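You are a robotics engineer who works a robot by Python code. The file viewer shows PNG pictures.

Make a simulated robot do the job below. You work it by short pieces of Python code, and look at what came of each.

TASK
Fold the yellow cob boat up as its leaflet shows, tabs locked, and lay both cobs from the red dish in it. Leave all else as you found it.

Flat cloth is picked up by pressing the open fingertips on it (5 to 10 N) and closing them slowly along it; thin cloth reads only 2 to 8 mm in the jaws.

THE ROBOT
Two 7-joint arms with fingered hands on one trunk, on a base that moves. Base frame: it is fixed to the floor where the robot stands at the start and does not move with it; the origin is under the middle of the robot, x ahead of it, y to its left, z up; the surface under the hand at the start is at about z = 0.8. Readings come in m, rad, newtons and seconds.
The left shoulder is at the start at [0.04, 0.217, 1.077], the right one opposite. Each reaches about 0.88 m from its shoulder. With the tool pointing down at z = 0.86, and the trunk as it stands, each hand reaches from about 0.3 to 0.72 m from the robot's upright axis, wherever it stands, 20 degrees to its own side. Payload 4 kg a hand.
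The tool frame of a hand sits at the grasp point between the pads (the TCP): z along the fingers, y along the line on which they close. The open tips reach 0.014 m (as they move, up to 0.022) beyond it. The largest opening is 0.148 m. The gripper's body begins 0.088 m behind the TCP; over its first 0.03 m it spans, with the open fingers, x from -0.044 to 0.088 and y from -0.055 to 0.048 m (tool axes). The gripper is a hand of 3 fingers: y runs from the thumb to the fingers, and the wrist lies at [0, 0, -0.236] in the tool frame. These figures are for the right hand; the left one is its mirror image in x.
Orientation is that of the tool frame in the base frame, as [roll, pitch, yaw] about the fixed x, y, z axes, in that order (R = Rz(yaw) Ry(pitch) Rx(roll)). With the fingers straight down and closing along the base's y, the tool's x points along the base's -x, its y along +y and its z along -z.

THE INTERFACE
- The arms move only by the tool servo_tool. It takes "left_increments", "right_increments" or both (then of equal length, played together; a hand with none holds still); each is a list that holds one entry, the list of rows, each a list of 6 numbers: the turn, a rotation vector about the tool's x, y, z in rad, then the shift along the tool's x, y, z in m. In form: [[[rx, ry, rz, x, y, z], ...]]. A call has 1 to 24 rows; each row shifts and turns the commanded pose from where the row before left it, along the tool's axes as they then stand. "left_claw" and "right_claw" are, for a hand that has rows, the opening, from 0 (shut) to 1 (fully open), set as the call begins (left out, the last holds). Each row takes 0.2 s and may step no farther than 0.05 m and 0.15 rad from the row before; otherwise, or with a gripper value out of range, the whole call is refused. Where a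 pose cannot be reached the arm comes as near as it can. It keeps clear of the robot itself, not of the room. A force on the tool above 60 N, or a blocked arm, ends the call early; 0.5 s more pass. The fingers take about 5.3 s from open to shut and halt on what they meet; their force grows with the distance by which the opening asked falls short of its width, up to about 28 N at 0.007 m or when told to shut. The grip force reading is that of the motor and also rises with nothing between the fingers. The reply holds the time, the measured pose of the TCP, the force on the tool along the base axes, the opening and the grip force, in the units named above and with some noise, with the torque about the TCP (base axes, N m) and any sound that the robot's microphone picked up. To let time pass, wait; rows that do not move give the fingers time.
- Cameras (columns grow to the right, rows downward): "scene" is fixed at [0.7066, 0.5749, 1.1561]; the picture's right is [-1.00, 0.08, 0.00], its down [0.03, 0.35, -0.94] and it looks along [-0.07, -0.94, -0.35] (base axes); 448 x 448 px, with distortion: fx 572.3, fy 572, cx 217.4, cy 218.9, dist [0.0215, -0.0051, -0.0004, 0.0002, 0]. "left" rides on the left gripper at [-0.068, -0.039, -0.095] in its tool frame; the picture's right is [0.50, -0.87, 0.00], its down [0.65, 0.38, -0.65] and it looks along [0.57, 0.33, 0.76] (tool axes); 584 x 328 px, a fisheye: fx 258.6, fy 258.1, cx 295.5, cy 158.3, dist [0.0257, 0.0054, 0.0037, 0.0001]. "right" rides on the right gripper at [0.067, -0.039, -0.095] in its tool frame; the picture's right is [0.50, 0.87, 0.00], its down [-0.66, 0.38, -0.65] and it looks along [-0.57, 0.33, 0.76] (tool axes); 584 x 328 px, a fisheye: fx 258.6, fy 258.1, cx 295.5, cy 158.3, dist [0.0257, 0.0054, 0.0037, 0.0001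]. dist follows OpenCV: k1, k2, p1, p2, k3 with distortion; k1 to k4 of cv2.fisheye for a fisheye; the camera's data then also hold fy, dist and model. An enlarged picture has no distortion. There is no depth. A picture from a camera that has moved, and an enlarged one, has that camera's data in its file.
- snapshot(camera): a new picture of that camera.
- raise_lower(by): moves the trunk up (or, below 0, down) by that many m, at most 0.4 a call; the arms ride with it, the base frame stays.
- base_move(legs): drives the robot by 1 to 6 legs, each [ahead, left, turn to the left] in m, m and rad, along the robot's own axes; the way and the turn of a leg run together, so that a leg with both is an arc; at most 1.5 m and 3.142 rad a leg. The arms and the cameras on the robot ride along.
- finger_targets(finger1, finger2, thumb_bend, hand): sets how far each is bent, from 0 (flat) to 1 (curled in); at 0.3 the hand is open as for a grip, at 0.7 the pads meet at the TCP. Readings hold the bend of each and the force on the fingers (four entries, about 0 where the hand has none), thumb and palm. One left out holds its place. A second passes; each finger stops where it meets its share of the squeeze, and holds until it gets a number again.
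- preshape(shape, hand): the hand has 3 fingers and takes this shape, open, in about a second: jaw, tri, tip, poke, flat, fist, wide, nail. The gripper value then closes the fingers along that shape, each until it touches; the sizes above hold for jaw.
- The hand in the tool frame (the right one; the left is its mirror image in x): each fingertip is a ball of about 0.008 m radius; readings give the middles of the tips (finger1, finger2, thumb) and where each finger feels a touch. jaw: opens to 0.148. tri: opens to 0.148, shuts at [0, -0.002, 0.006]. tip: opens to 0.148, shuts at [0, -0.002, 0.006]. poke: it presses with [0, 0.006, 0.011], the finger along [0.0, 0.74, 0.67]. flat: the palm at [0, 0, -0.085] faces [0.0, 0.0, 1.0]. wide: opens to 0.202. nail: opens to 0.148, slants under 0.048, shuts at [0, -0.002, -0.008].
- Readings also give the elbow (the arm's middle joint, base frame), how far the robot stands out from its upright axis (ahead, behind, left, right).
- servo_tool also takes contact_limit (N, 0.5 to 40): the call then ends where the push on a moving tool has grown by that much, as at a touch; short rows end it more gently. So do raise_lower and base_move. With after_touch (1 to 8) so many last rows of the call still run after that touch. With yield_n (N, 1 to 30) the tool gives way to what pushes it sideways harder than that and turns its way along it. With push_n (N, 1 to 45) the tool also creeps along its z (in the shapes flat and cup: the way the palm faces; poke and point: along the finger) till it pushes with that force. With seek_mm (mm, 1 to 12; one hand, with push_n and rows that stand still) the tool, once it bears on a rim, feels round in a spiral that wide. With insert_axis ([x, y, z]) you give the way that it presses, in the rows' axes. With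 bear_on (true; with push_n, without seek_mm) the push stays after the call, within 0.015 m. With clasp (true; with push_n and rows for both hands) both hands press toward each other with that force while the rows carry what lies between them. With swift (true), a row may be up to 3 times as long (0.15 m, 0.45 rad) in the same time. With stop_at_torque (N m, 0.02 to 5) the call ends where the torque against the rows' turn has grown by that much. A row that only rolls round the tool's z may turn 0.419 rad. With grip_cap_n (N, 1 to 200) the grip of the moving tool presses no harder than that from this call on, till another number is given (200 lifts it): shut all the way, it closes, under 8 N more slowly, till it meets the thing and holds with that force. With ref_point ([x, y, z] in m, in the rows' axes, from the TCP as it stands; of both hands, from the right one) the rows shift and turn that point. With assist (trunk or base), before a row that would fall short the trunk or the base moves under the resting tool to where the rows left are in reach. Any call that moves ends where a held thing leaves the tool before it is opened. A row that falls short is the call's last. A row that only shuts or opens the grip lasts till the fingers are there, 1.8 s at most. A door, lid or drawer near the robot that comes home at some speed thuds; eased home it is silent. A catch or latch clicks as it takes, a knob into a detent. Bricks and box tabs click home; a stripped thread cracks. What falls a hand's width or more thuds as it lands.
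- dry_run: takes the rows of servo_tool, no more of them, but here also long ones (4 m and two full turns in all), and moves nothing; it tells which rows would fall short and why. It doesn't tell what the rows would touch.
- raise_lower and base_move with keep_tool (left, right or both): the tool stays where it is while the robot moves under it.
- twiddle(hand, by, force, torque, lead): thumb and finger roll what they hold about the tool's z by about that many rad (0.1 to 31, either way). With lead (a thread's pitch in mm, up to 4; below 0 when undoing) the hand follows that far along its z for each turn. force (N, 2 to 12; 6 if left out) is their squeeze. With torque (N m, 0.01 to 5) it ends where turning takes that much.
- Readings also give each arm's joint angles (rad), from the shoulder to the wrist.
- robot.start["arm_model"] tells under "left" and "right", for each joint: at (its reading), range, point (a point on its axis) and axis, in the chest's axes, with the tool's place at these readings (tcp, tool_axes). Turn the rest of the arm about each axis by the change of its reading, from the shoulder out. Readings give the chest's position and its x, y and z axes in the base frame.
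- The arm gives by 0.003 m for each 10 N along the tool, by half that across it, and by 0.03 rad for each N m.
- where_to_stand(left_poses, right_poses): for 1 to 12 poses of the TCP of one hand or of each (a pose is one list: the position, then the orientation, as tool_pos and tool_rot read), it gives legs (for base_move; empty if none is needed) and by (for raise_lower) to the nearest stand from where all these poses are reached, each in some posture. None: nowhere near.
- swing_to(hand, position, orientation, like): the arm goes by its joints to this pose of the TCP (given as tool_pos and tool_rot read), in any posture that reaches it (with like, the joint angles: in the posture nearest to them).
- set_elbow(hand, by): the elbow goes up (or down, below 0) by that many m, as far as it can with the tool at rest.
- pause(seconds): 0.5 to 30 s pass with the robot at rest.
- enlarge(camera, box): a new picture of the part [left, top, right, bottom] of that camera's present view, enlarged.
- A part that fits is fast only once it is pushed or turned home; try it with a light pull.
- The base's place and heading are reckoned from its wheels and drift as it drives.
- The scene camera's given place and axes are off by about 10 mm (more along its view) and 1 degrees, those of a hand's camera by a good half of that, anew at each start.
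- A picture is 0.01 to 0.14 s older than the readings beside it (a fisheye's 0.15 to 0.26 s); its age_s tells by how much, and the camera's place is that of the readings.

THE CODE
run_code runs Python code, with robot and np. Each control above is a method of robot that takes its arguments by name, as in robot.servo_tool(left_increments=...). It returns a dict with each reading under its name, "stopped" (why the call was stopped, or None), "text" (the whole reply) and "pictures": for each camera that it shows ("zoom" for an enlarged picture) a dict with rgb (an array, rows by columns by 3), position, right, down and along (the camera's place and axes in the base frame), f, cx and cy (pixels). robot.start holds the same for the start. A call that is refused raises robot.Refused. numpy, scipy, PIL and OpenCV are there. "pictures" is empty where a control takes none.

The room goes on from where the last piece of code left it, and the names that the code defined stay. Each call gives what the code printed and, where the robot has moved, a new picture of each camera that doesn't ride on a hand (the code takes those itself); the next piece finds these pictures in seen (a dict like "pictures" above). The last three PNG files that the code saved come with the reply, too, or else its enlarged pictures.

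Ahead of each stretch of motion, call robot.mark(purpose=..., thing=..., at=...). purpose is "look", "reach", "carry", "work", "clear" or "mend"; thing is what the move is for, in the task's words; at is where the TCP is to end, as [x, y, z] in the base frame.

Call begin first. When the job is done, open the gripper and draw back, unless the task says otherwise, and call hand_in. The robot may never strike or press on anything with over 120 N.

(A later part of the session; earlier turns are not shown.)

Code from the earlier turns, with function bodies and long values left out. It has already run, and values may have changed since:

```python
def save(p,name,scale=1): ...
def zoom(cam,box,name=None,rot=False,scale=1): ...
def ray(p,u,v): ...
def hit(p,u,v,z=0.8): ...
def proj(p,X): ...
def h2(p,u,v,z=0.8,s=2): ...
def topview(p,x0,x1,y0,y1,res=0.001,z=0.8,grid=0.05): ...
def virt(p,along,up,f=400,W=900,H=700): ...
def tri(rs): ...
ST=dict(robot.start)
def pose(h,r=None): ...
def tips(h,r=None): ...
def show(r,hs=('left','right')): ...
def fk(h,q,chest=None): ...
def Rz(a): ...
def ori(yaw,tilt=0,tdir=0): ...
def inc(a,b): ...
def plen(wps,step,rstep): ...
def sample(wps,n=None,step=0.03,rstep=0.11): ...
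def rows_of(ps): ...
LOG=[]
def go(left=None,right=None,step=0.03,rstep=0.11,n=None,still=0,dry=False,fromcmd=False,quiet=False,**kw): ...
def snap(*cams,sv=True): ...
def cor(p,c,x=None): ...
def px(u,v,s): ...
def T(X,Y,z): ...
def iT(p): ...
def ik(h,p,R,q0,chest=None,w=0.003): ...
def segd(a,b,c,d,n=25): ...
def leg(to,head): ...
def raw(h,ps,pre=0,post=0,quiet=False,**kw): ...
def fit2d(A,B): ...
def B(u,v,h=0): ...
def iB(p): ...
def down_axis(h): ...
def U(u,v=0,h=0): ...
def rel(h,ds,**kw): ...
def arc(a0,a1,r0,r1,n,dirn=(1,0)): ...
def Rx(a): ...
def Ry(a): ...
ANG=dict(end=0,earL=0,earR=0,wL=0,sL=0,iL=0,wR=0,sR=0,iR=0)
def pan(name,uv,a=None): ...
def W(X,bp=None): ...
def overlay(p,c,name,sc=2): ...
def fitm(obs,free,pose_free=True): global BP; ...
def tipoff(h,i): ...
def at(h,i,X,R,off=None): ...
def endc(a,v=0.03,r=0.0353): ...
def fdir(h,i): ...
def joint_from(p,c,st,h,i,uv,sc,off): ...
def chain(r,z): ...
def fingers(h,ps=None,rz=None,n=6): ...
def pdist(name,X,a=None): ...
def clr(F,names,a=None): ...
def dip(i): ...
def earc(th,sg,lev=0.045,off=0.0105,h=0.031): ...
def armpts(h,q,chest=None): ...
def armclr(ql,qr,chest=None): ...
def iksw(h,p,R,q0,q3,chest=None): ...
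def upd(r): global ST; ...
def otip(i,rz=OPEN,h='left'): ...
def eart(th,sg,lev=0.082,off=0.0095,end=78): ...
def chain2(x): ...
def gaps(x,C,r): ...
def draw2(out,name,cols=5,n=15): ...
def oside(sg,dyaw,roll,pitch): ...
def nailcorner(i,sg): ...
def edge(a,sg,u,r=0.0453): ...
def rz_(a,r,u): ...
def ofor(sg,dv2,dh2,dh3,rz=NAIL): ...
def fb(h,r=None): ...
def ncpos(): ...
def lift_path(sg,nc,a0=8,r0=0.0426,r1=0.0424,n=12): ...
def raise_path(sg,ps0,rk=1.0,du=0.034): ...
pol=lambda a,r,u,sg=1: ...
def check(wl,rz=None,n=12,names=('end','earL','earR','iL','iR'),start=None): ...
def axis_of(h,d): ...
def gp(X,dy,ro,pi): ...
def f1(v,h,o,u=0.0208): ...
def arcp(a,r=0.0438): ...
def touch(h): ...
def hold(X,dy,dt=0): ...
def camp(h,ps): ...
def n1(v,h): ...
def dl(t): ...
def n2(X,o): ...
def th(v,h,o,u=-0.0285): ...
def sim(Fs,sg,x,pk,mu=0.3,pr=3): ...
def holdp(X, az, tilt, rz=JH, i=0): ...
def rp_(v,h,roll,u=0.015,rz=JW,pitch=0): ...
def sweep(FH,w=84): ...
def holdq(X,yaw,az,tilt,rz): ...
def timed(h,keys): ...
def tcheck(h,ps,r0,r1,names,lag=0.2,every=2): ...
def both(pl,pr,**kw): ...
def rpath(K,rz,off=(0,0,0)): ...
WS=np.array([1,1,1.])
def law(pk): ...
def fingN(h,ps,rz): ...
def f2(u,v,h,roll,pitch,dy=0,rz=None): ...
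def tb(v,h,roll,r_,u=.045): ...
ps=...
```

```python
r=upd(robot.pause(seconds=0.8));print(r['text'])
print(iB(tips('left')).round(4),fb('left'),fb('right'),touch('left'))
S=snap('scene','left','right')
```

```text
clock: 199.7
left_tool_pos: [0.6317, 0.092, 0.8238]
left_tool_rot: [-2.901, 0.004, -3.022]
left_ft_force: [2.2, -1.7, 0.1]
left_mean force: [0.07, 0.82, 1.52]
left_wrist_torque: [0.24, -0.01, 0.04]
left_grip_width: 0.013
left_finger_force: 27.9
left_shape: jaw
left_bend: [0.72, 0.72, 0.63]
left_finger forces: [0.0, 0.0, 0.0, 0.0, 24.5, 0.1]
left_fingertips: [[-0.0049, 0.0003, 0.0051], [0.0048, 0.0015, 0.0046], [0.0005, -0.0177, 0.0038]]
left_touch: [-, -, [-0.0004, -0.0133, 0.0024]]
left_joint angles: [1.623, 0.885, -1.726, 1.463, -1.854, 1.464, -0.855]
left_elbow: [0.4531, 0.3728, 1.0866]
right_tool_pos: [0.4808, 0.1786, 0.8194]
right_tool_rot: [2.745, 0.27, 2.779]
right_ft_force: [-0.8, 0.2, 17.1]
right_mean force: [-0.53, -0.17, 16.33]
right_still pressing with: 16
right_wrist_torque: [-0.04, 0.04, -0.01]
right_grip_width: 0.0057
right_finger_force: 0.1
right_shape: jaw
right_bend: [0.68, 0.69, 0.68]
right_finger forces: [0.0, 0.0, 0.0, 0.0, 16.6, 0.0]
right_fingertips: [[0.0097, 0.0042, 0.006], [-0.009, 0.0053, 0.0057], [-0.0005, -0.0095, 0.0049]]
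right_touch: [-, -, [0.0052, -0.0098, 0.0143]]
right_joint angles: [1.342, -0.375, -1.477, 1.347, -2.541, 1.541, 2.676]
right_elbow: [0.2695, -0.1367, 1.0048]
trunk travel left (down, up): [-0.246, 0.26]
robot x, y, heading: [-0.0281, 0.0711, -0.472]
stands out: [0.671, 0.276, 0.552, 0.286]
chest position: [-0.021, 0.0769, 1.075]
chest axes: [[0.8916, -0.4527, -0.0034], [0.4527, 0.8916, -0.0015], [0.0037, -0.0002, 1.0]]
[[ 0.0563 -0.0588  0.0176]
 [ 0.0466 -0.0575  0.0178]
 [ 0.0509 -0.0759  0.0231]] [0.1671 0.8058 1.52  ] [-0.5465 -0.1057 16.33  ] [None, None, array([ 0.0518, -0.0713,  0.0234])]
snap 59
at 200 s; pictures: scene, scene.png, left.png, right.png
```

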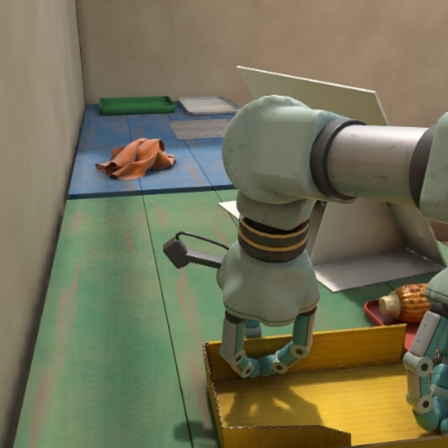

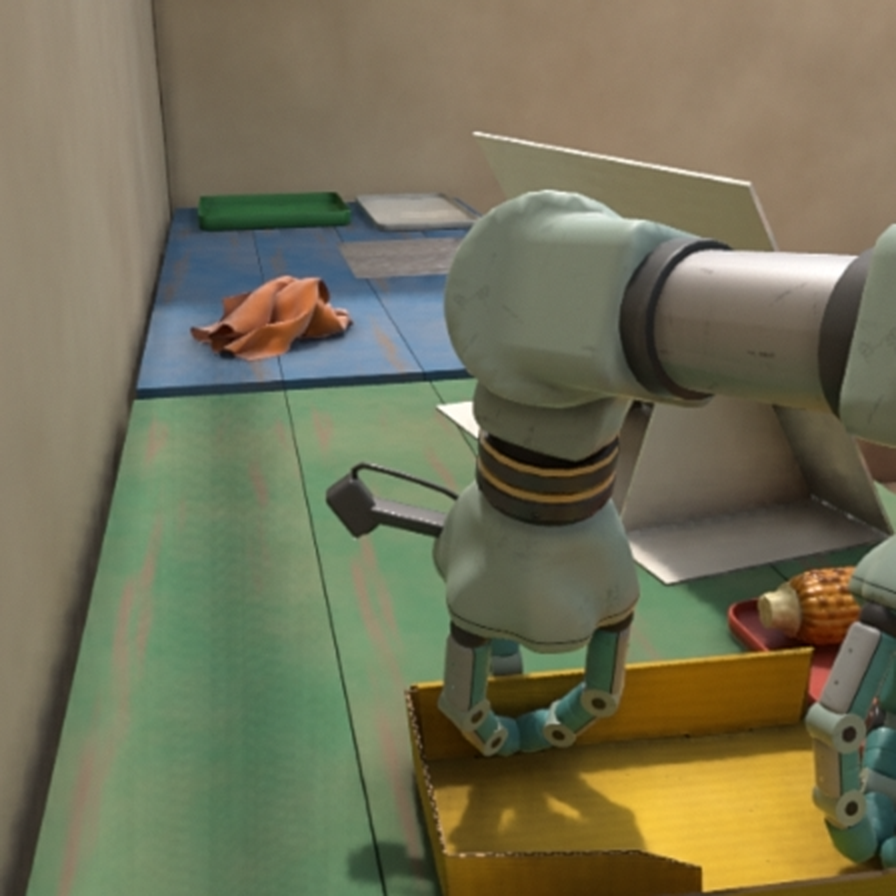

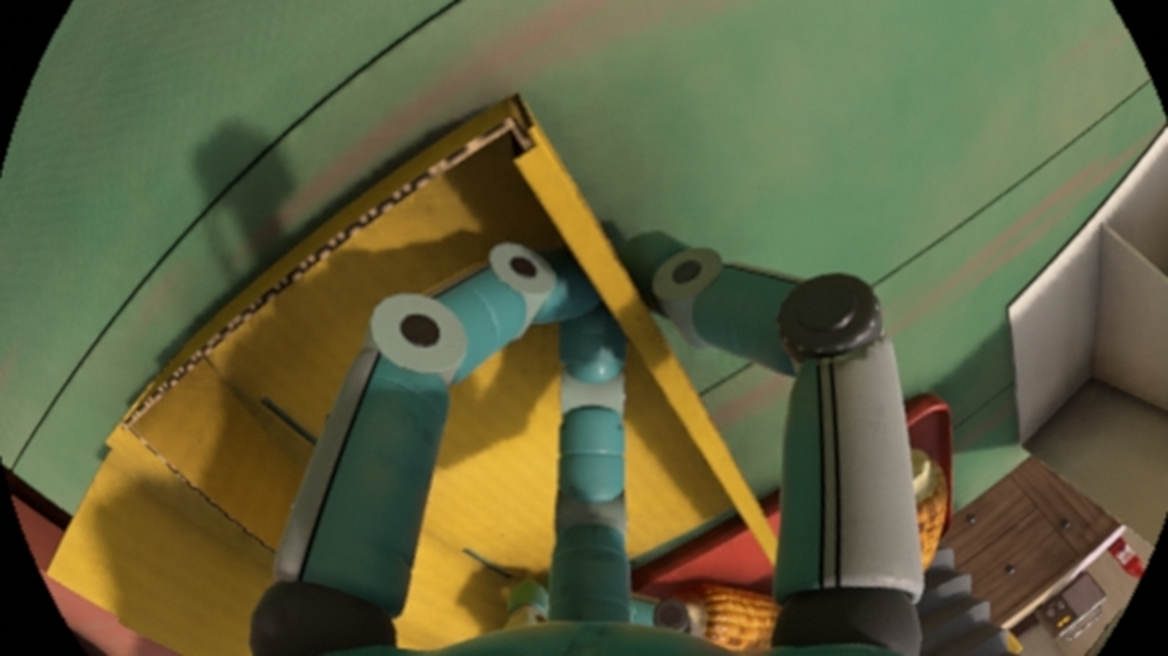

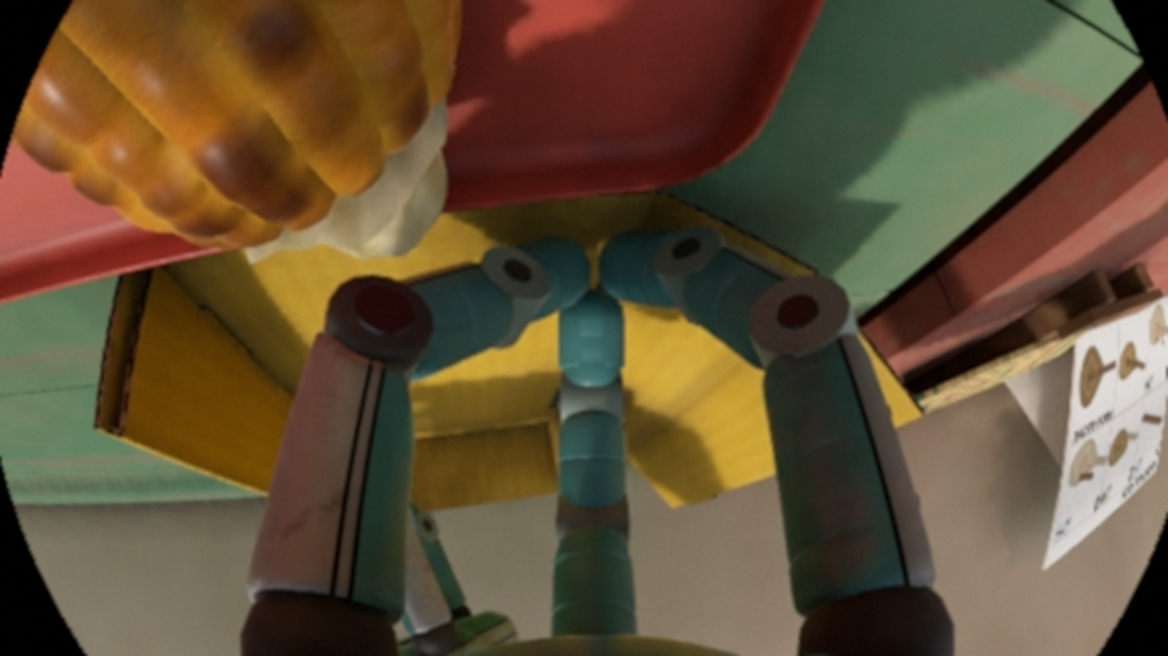

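```python
r=upd(robot.pause(seconds=0.5));show(r,['left'])
print(iB(tips('left')).round(4),fb('left'),fb('right'),touch('left'))
Zc=zoom('right',[35,115,155,235],'zc.png',scale=1.5);Za=zoom('scene',[325,345,410,400],'za.png',scale=2)
```

```text
t 200.2 stopped: None
left pos [0.6317, 0.0921, 0.8238] rot [-2.901, 0.004, -3.022] F [1.7, -1.0, -0.3] w 0.0131 gf 27.6 ff [0.1, 0.0, 0.0, 0.0, 24.6, 0.0] bend [0.72, 0.72, 0.63]
  tips(tool) [[-0.0049, 0.0003, 0.0051], [0.0048, 0.0015, 0.0046], [0.0005, -0.0177, 0.0038]] elbow [0.4531, 0.3728, 1.0866] q [1.625, 0.885, -1.726, 1.463, -1.854, 1.466, -0.853]
  * left_mean force [1.84, -1.32, 0.27]
  * left_touch [None, None, [0.0, -0.0127, 0.0029]]
  * right_mean force [-0.26, 0.17, 16.59]
  * right_still pressing with 16
  * right_touch [None, None, [0.0047, -0.0098, 0.0142]]
[[ 0.0563 -0.0587  0.0176]
 [ 0.0466 -0.0574  0.0178]
 [ 0.0509 -0.0758  0.0231]] [ 1.6698 -1.5297  0.27  ] [-0.2379  0.1997 16.59  ] [None, None, array([ 0.0514, -0.0708,  0.0228])]
at 200 s; pictures: scene, zc.png, za.png
```

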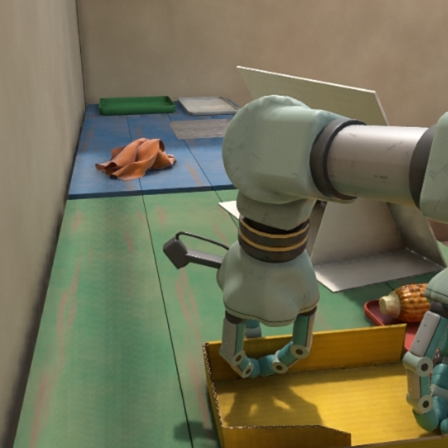

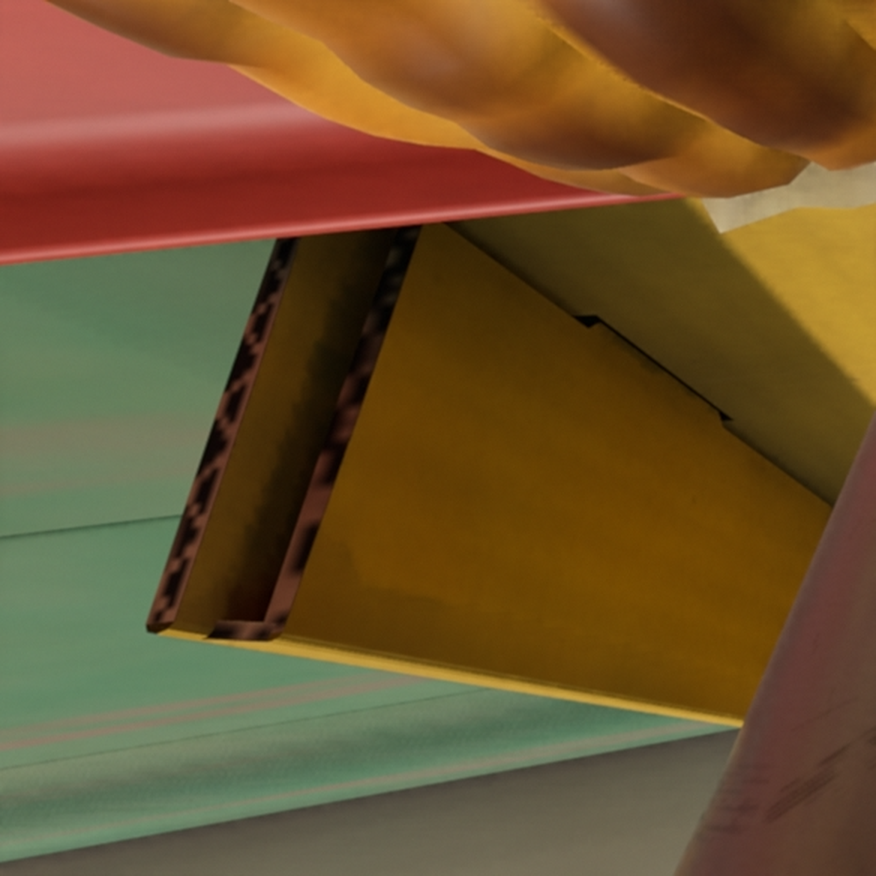

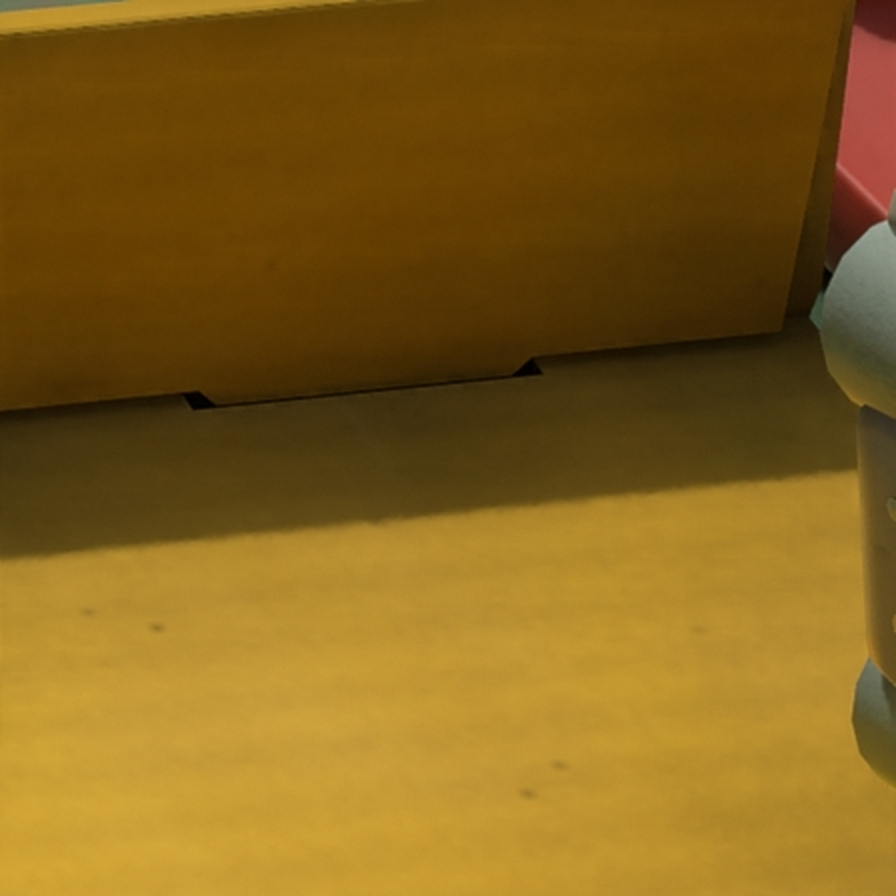

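```python
Zd=zoom('left',[240,90,360,200],'zd.png',scale=1.5);Zb=zoom('scene',[215,345,300,400],'zb.png',scale=2);Zc=zoom('right',[88,142,138,186],'zc.png',scale=1.5)
print([k for k in r.keys()])
```

```text
['stopped', 'text', 'clock', 'left_tool_pos', 'left_tool_rot', 'left_ft_force', 'left_mean force', 'left_wrist_torque', 'left_grip_width', 'left_finger_force', 'left_shape', 'left_bend', 'left_finger forces', 'left_fingertips', 'left_touch', 'left_joint angles', 'left_elbow', 'right_tool_pos', 'right_tool_rot', 'right_ft_force', 'right_mean force', 'right_still pressing with', 'right_wrist_torque', 'right_grip_width', 'right_finger_force', 'right_shape', 'right_bend', 'right_finger forces', 'right_fingertips', 'right_touch', 'right_joint angles', 'right_elbow', 'trunk travel left (down, up)', 'robot x, y, heading', 'stands out', 'chest position', 'chest axes', 'pictures']
at 200 s; pictures: zd.png, zb.png, zc.png
```

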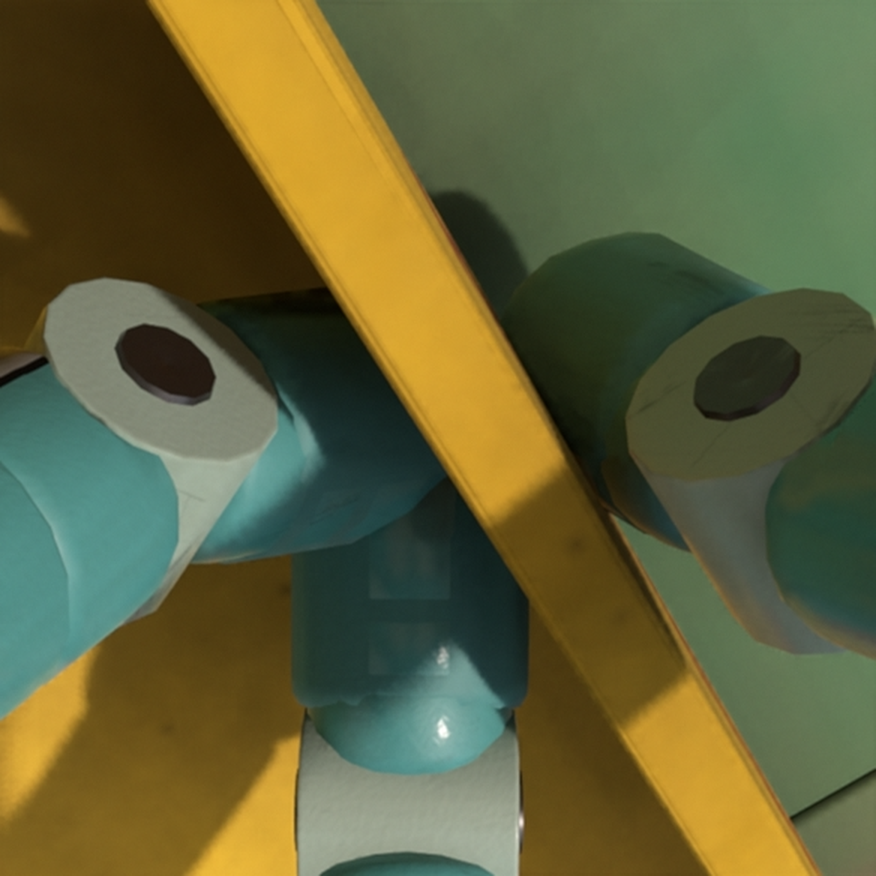

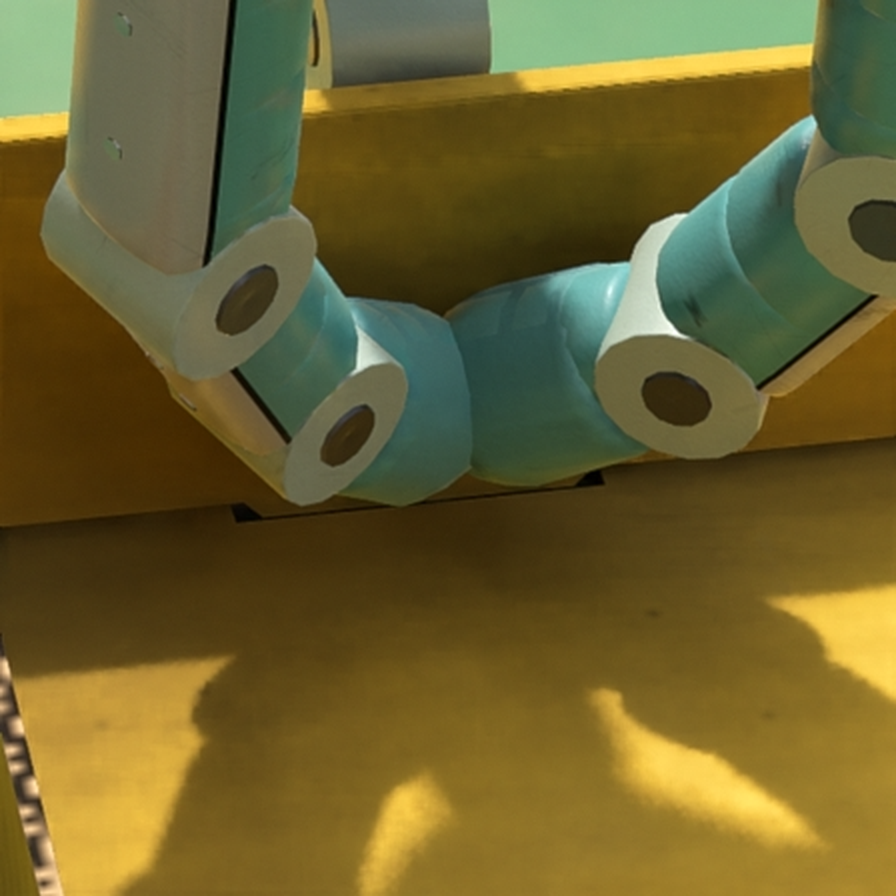

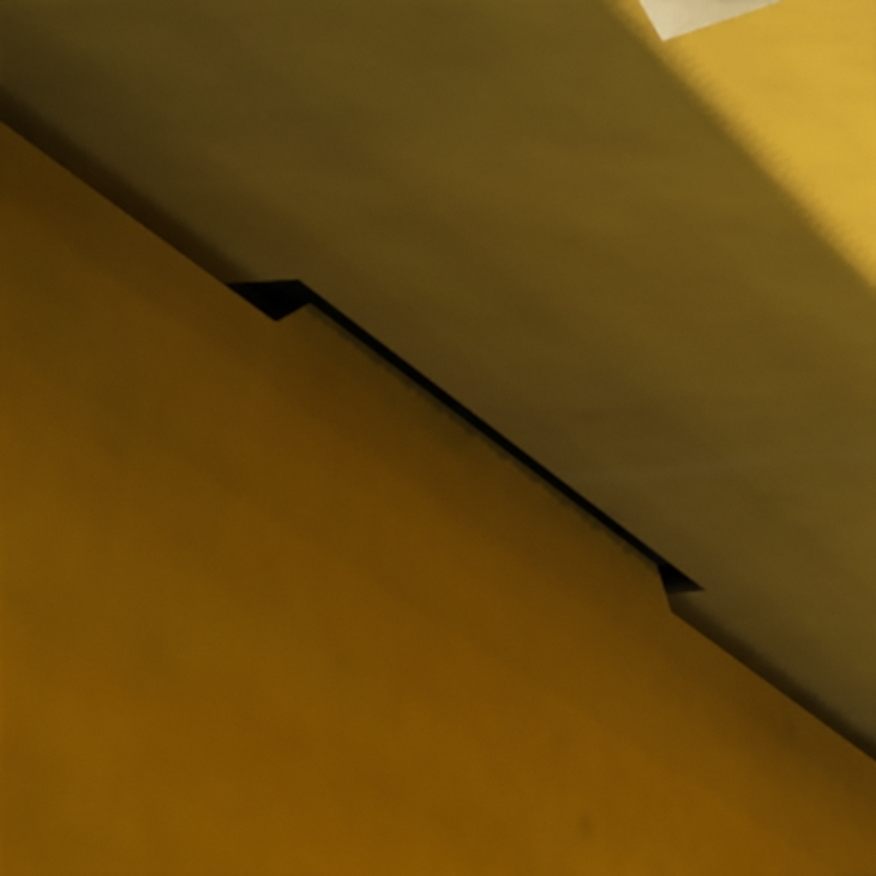

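```python
r=rel('left',[(0,0,-.002),(0,0,-.002)],post=1)
print(r['text'][-600:])
print(iB(tips('left')).round(4),fb('left'),fb('right'),touch('left'))
Za=zoom('scene',[325,345,410,400],'za.png',scale=2);Zc=zoom('right',[88,142,138,186],'zc.png',scale=1.5)
```

```text
t 201.0 stopped: None
left pos [0.6317, 0.0928, 0.8238] rot [-2.895, 0.006, -3.026] F [0.4, -2.8, 5.6] w 0.0129 gf 28.1 ff [0.1, 0.1, 0.0, 0.0, 25.3, 0.0] bend [0.72, 0.72, 0.63]
  tips(tool) [[-0.0049, 0.0003, 0.0051], [0.0048, 0.0015, 0.0046], [0.0005, -0.0177, 0.0038]] elbow [0.4544, 0.3728, 1.0835] q [1.621, 0.887, -1.724, 1.461, -1.85, 1.461, -0.859]
  * left_touch [None, None, [0.0003, -0.0142, 0.0026]]
  * right_still pressing with 16
  * right_touch [None, None, [0.0049, -0.01, 0.0141]]
  * left joints allow a turn about the tool's z of [2.094, -4.014]
, 0.0, 16.1, 0.1]
right_fingertips: [[0.0097, 0.0042, 0.006], [-0.009, 0.0053, 0.0057], [-0.0005, -0.0095, 0.0049]]
right_touch: [-, -, [0.0049, -0.01, 0.0141]]
right_joint angles: [1.34, -0.375, -1.477, 1.346, -2.541, 1.539, 2.674]
right_elbow: [0.2695, -0.1367, 1.0048]
left joints allow a turn about the tool's z of: [2.094, -4.014]
trunk travel left (down, up): [-0.246, 0.26]
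robot x, y, heading: [-0.0281, 0.0712, -0.472]
stands out: [0.67, 0.276, 0.552, 0.287]
chest position: [-0.0223, 0.0763, 1.0759]
chest axes: [[0.8917, -0.4526, -0.0031], [0.4526, 0.8917, -0.001], [0.0032, -0.0005, 1.0]]
[[ 0.0564 -0.058   0.0176]
 [ 0.0467 -0.0567  0.0177]
 [ 0.0509 -0.0751  0.0232]] [ 0.0638 -2.8277  5.6   ] [-0.2502  0.4329 16.5   ] [None, None, array([ 0.0511, -0.0714,  0.0235])]
at 201 s; pictures: scene, za.png, zc.png
```

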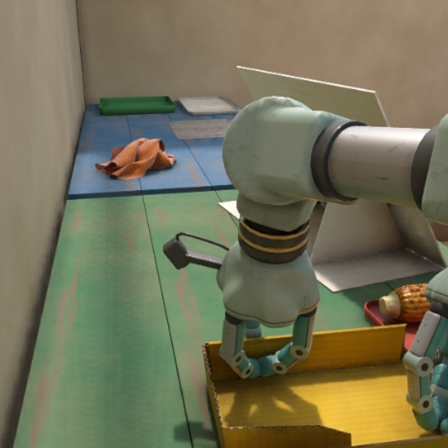

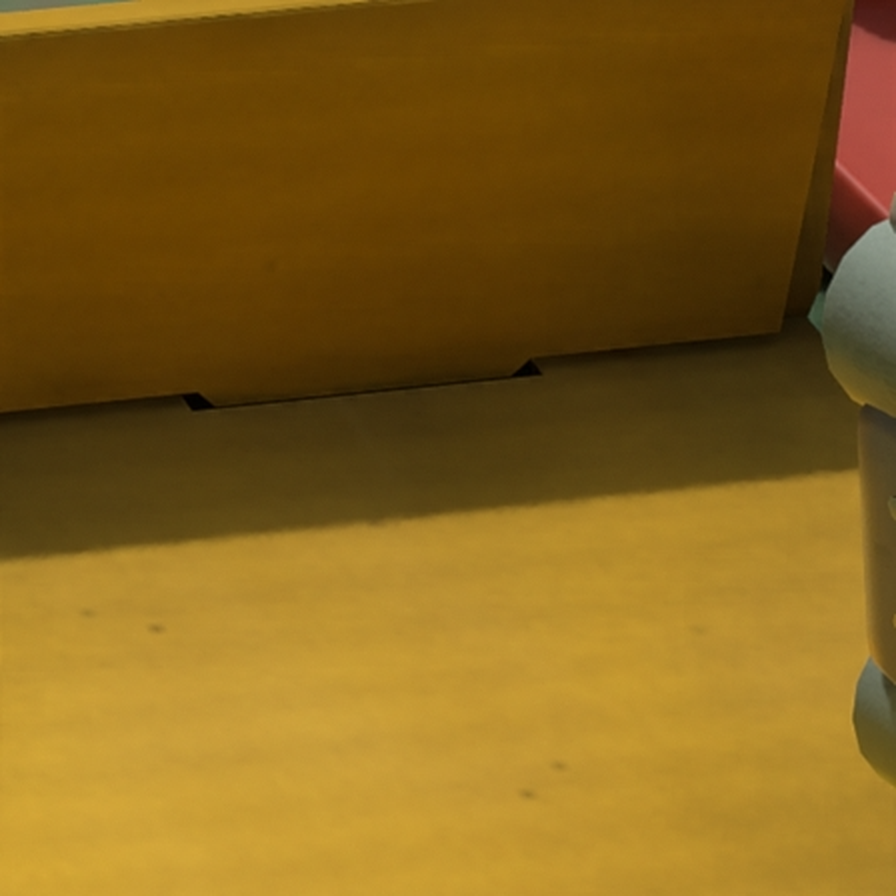

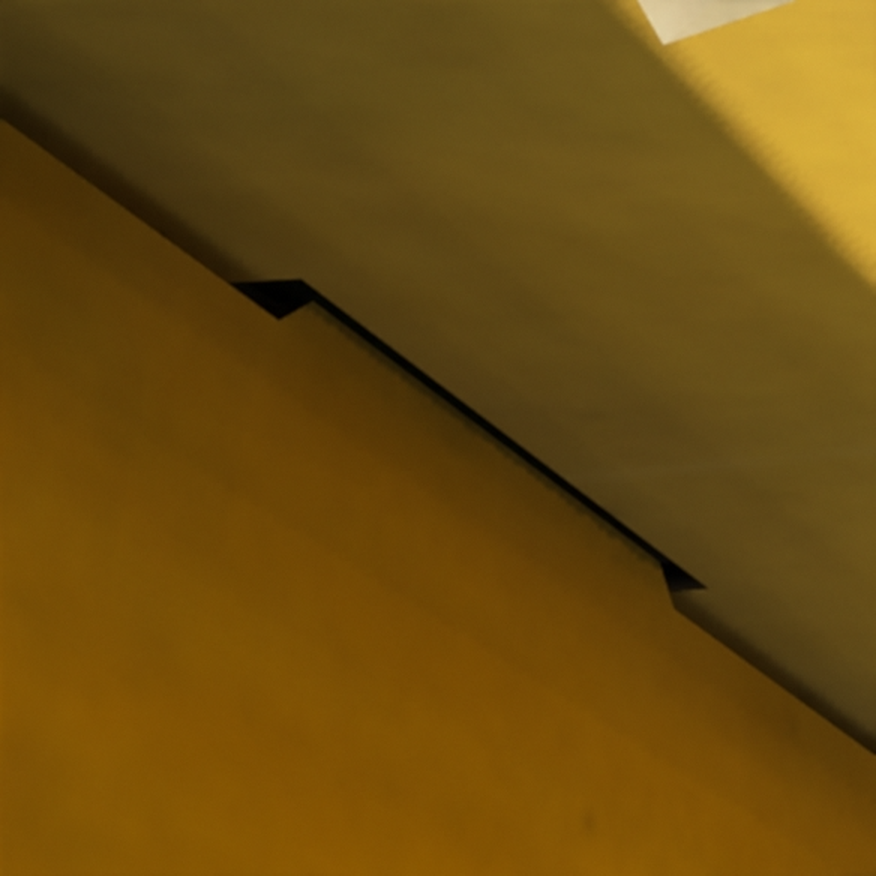

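```python
robot.mark(purpose='clear',thing='right inner flap and its tabs',at=[float(x) for x in pose('left')[0]+U(0,.003,.003)])
r=rel('left',[(0,0,0),(0,0,0),(0,0,.001),(0,.001,.001),(0,.002,.001)],left_claw=0.3)
print(r['text'][-400:])
print(iB(tips('left')).round(4),fb('left'),fb('right'),touch('left'))
Za=zoom('scene',[325,345,410,400],'za.png',scale=2);Zc=zoom('right',[35,115,155,235],'zc.png',scale=1.5);S=snap('scene','right',sv=False)|snap('left')
```

```text
t 204.2 stopped: None
left pos [0.6286, 0.0954, 0.8228] rot [-2.893, 0.002, -3.024] F [0.3, 0.7, -1.0] w 0.0452 gf 0.1 ff [0.0, 0.0, 0.0, 0.0, 0.0, 0.1] bend [0.58, 0.58, 0.58]
  tips(tool) [[-0.026, 0.0158, 0.0059], [0.0261, 0.0147, 0.0057], [-0.0002, -0.0296, 0.006]] elbow [0.4498, 0.3757, 1.082] q [1.618, 0.899, -1.723, 1.47, -1.848, 1.459, -0.859]
  * right_still pressing with 16
  * right_touch [None, None, [0.0041, -0.0096, 0.0144]]
  * left joints allow a turn about the tool's z of [2.094, -4.014]
.477, 1.347, -2.541, 1.541, 2.676]
right_elbow: [0.2695, -0.1367, 1.0048]
left joints allow a turn about the tool's z of: [2.094, -4.014]
trunk travel left (down, up): [-0.246, 0.26]
robot x, y, heading: [-0.0281, 0.0712, -0.472]
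stands out: [0.668, 0.276, 0.556, 0.286]
chest position: [-0.0219, 0.0768, 1.0758]
chest axes: [[0.8918, -0.4525, -0.0032], [0.4525, 0.8918, -0.0016], [0.0036, 0.0, 1.0]]
[[ 0.0747 -0.0403  0.012 ]
 [ 0.0226 -0.0412  0.0124]
 [ 0.0488 -0.0843  0.0231]] [ 0.3812  0.6593 -1.    ] [ 0.1231  0.1867 16.    ] []
snap 60
snap 61
at 204 s; pictures: scene, za.png, zc.png, left.png
```

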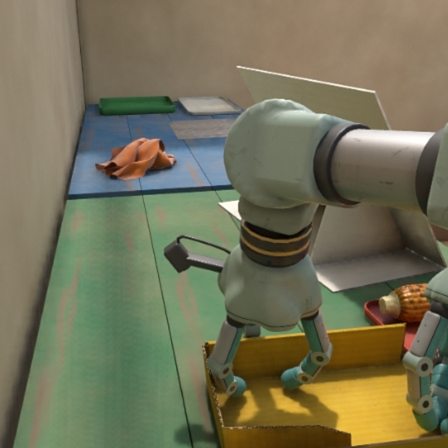

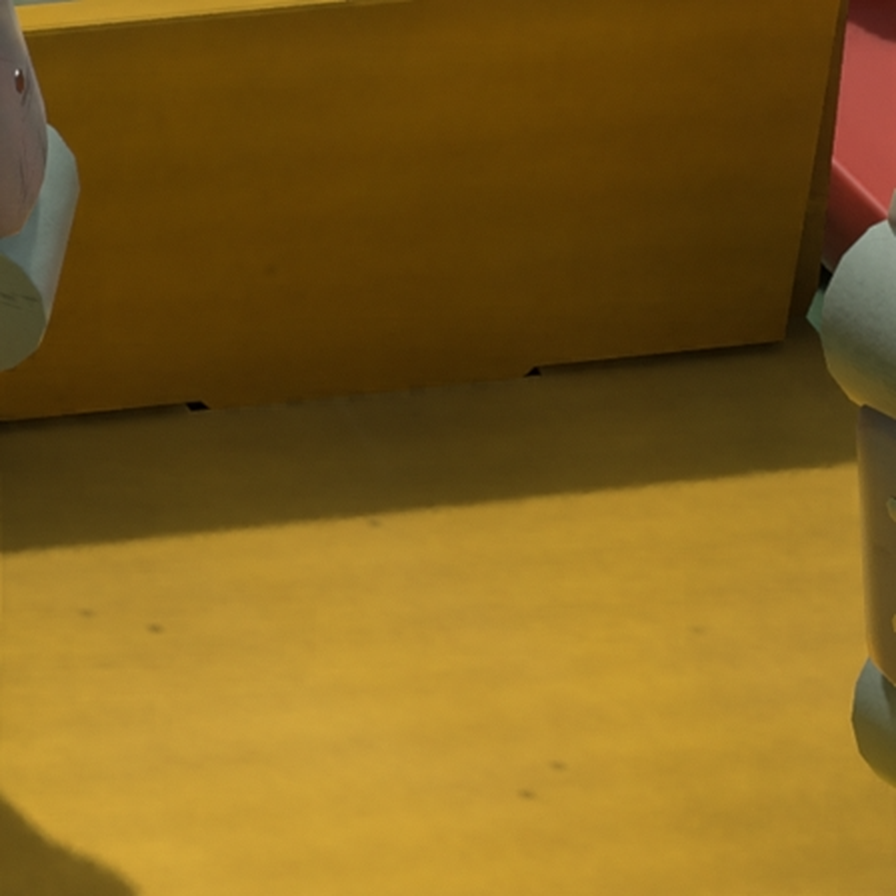

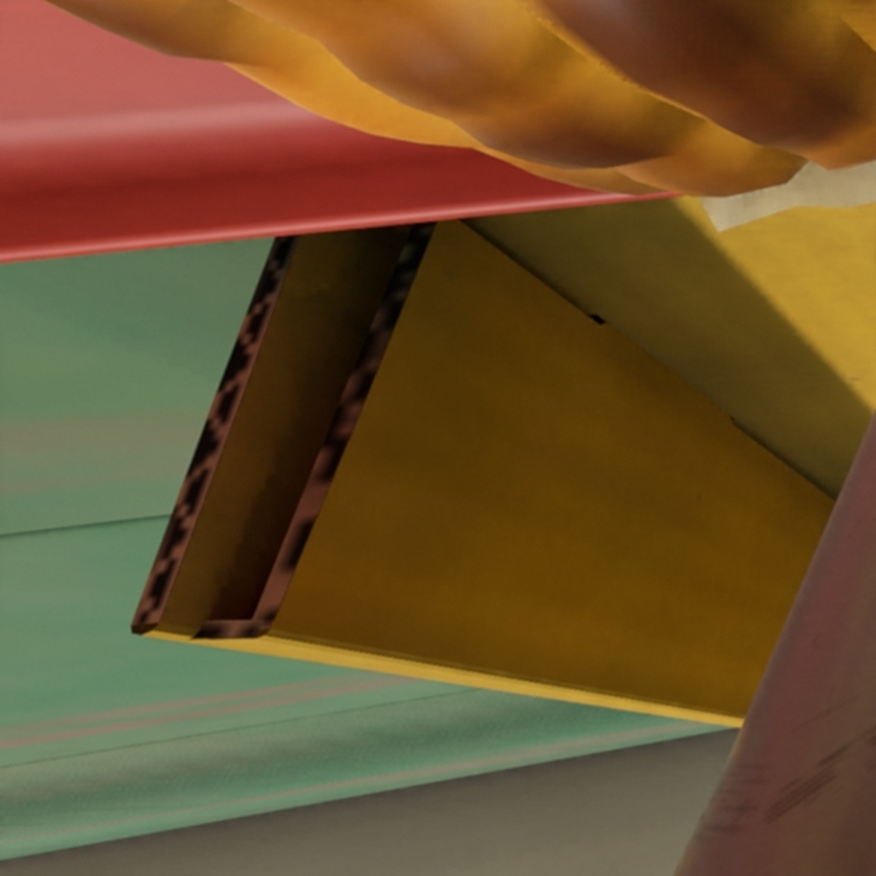

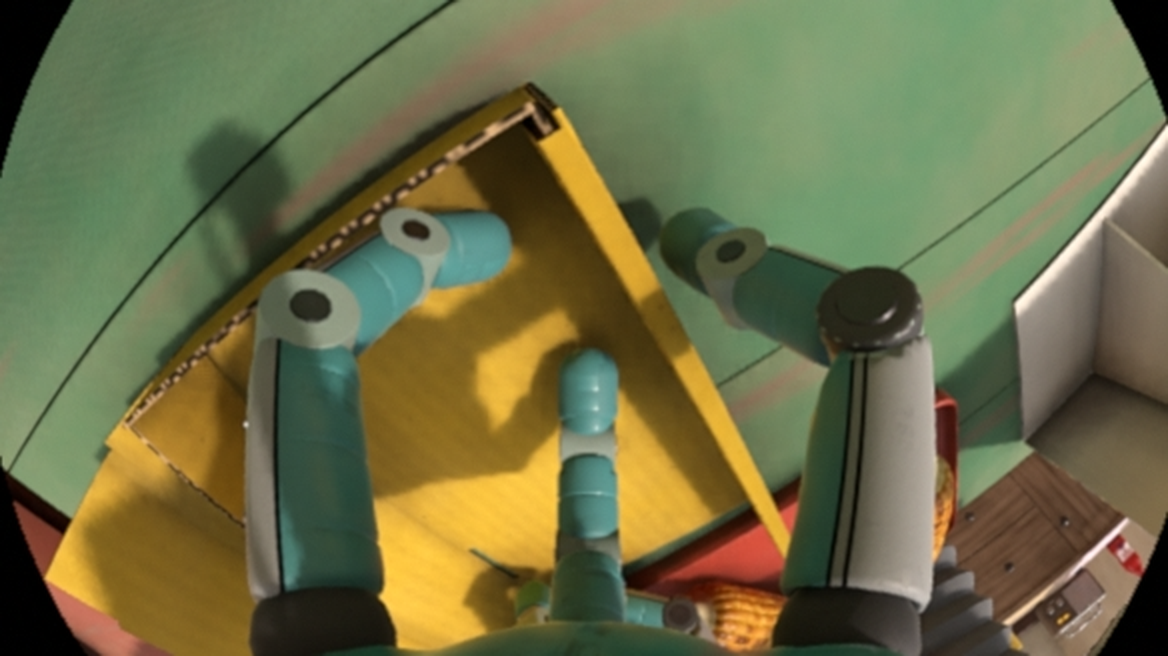

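```python
print([ (L['clock'],l) for L in LOG for l in L.get('text','').split('\n') if any(w in l for w in('click','sound','heard','thud'))])
save(S['scene'],'scene.png',2);save(S['right'],'right.png',2);Zd=zoom('left',[10,150,250,328],'zd.png',scale=1.5)
```

```text
[]
at 204 s; pictures: scene.png, right.png, zd.png
```

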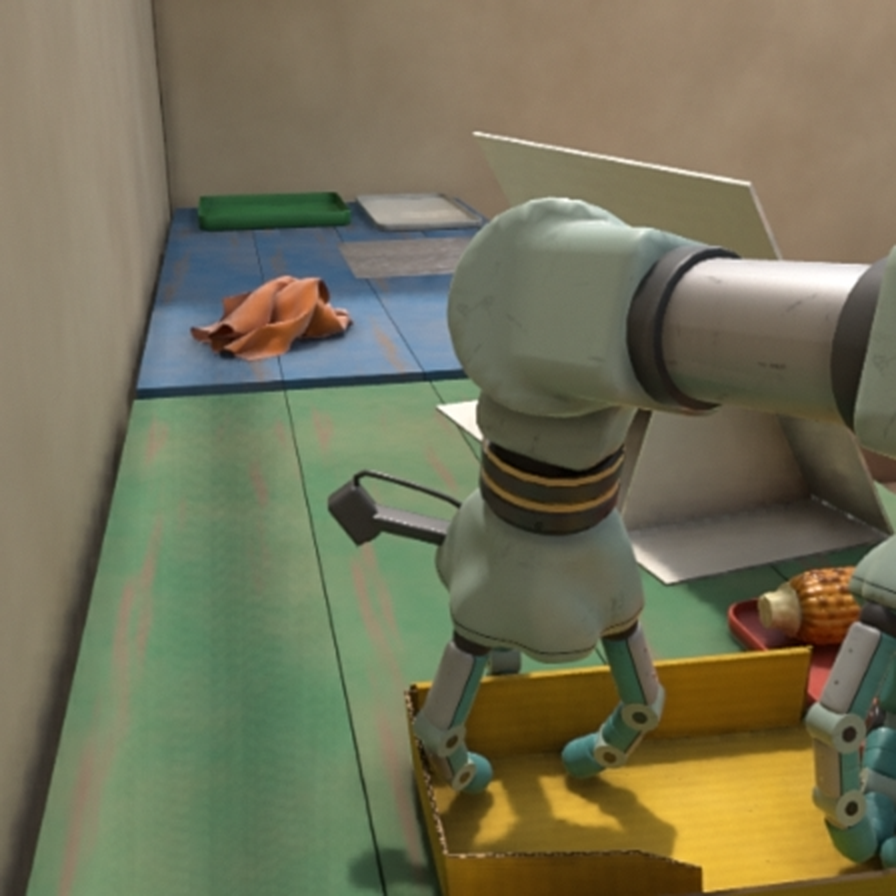

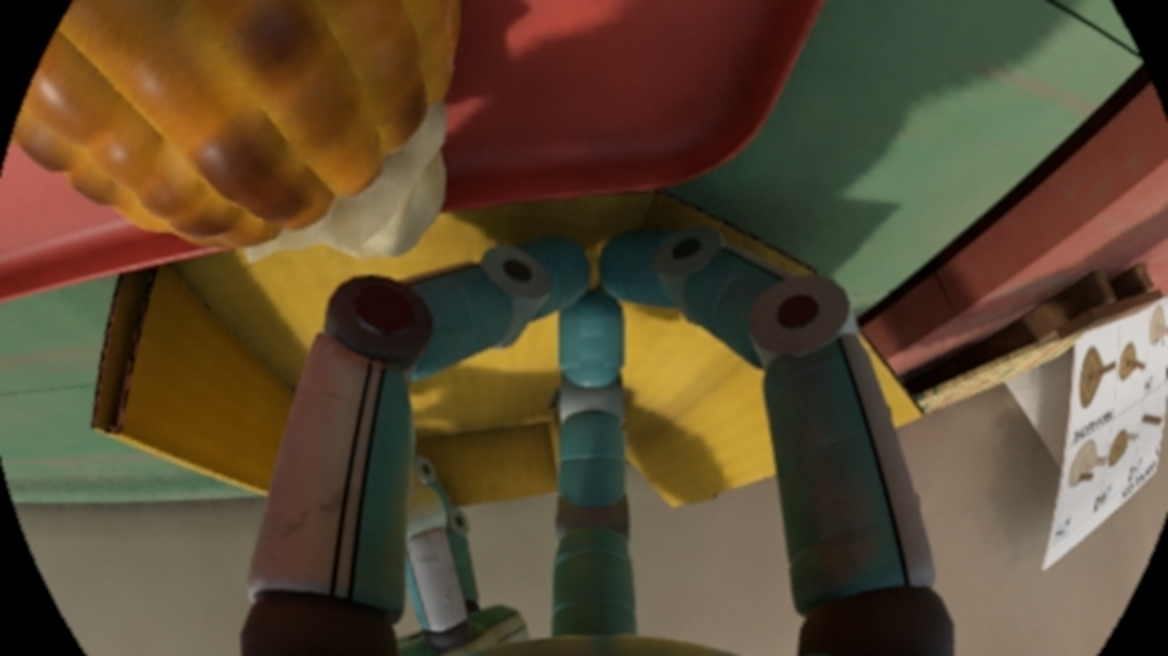

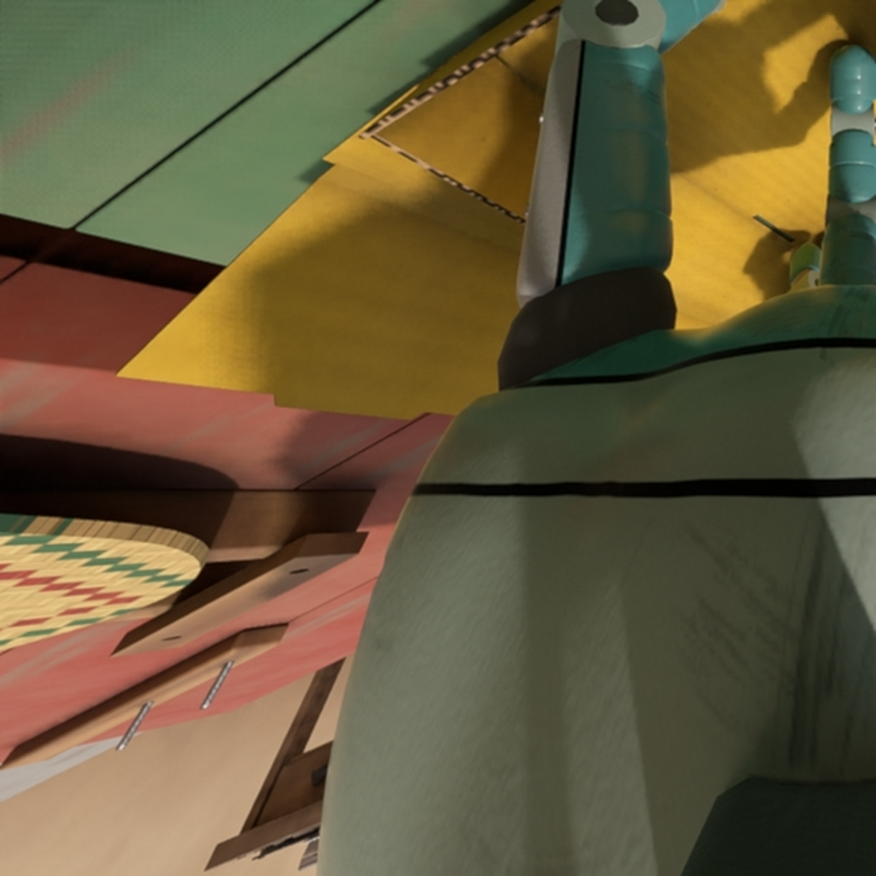

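```python
ANG.update(wR=88,sR=95,iR=85,end=88,earR=90,earL=88)
fitm([('right',S['right'],2,(99,427),'wR',[(-.1065,-.1075)]),('right',S['right'],2,(655,192),'base',[(-.1065,.0645)]),('right',S['right'],2,(920,418),'iL',[(-.1005,.1555)]),('right',S['right'],2,(675,506),'iL',[(.1005,.1555)]),('scene',Za,2,(540,374),'base',[(-.075,-.058)]),('scene',Za,2,(191,410),'base',[(-.0383,-.058)]),('scene',S['scene'],2,(409,692),'end',[(.1495,-.0618)]),('scene',S['scene'],2,(449,852),'end',[(.1495,.0618)]),('scene',S['scene'],2,(699,865),'earL',[(.1322,.1635)]),('left',Zd,1.5,(118,376),'iL',[(.1005,.1555)]),('left',Zd,1.5,(324,160),'wL',[(.1065,.1075)]),('left',Zd,1.5,(369,136),'end',[(.1495,.0618)]),('left',Zd,1.5,(756,217),'base',[(-.0383,.0593)]),('left',S['left'],2,(534,110),'end',[(.1495,-.0618)])],['wR','wL','iL','end','earL'])
print(pan('iL',[(0,.113),(0,.1555)]))
q=cor(S['right'],'right')
for uv in[(1075,347),(1150,325)]: print('fan leaflet foot',iT(h2(q,*uv,0.85)).round(2))
print(np.round(ray(q,*px(1045,565,2)),3),q['position'])
def lp(v,h,roll,r_,u=.03,pitch=0): return at('left',2,(u,v,h),oside(1,0,roll,pitch),otip(2,(r_,.006)))
KL=[(.135,.056,12,.033),(.118,.058,16,.033),(.098,.069,20,.033),(.075,.077,22,.033),(.052,.077,23,.033),(.037,.068,23,.033),(.0295,.056,23,.033),(.029,.046,19,.033),(.030,.034,8,.0305),(.034,.022,-4,.0275),(.0385,.0125,-14,.025)]
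PS=[];RS=[]
for a,b in zip(KL[:-1],KL[1:]):
    for t in np.linspace(0,1,8,endpoint=False): k=np.array(a)*(1-t)+np.array(b)*t;PS.append(lp(*k));RS.append(k[3])
Fs=[fingN('left',p,(r_,.006)) for p,r_ in zip(PS,RS)]
for ws,mu in((1,.4),(.5,.3)):
    WS[0]=ws;out,pk=sim(Fs,1,[42,15,12],[92,42,35],mu=mu,pr=8);print()
draw2(out,'d.png',n=10)
```

```text
BP [0.5816 0.0827 0.8012] 4.93 {'end': 88.1, 'earL': 86.5, 'earR': 90, 'wL': 31.6, 'sL': 13, 'iL': 22.1, 'wR': 93.4, 'sR': 95, 'iR': 85} res mm [0.3 1.4 1.1 1.1 1.3 0.9 1.1 2.7 1.6 0.9 1.9 1.3 0.3 1.6]
[[0.     0.105  0.0264]
 [0.     0.1218 0.0655]]
fan leaflet foot [0.6  0.54 0.85]
fan leaflet foot [0.7  1.05 0.85]
[0.479 0.836 0.268] [0.3744 0.1381 0.873 ]
0 [40. 15. 12.] sum 68 edge [0.117 0.071] []
8 [49. 19. 15.] sum 82 edge [0.101 0.079] [(2, 12, 0.2, 91)]
16 [57. 22. 17.] sum 97 edge [0.084 0.083] [(2, 13, 0.5, 91)]
24 [71. 25. 19.] sum 114 edge [0.061 0.085] [(2, 18, 0.8, 77)]
32 [83. 30. 23.] sum 136 edge [0.037 0.077] [(2, 18, 1.2, 80)]
40 [89. 39. 30.] sum 158 edge [0.022 0.063] [(2, 18, 2.1, 79)]
48 [91. 53. 35.] sum 180 edge [0.016 0.046] [(2, 18, 2.6, 79)]
56 [88. 69. 39.] sum 196 edge [0.02  0.033] [(2, 18, 2.5, 80)]
64 [86. 80. 48.] sum 214 edge [0.027 0.02 ] [(0, 18, 0.7, 27), (1, 18, 0.7, 27), (2, 18, 2.5, 82)]
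72 [85. 89. 58.] sum 231 edge [0.037 0.01 ] [(0, 17, 0.3, 29), (0, 18, 0.9, 24), (1, 17, 0.3, 29), (1, 18, 0.9, 24), (2, 18, 2.4, 85)]
79 [85. 93. 66.] sum 244 edge [0.044 0.005] [(0, 15, 0.1, 32), (0, 16, 0.4, 29), (0, 17, 0.7, 26), (1, 15, 0.1, 32), (1, 16, 0.4, 29), (1, 17, 0.7, 26), (2, 18, 2.3, 87)]

0 [41. 15. 12.] sum 68 edge [0.117 0.071] []
8 [50. 17. 13.] sum 81 edge [0.101 0.08 ] [(2, 12, 0.1, 91)]
16 [60. 19. 15.] sum 94 edge [0.084 0.085] [(2, 13, 0.3, 91)]
24 [74. 20. 16.] sum 111 edge [0.061 0.086] [(2, 18, 0.4, 76)]
32 [89. 23. 18.] sum 130 edge [0.036 0.08 ] [(2, 18, 0.6, 77)]
40 [92. 36. 28.] sum 156 edge [0.02  0.064] [(2, 18, 1.8, 77)]
48 [92. 53. 35.] sum 180 edge [0.016 0.046] [(2, 18, 2.5, 78)]
56 [92. 66. 39.] sum 197 edge [0.018 0.032] [(2, 18, 3.0, 77)]
64 [92. 80. 47.] sum 218 edge [0.024 0.018] [(2, 18, 2.8, 78)]
72 [85. 89. 58.] sum 232 edge [0.036 0.01 ] [(0, 18, 0.3, 24), (1, 18, 0.3, 24), (2, 18, 2.5, 84)]
79 [85. 92. 67.] sum 244 edge [0.044 0.005] [(0, 16, 0.1, 29), (0, 17, 0.4, 26), (1, 16, 0.1, 29), (1, 17, 0.4, 26), (2, 18, 2.4, 87)]
at 204 s; pictures: d.png
```

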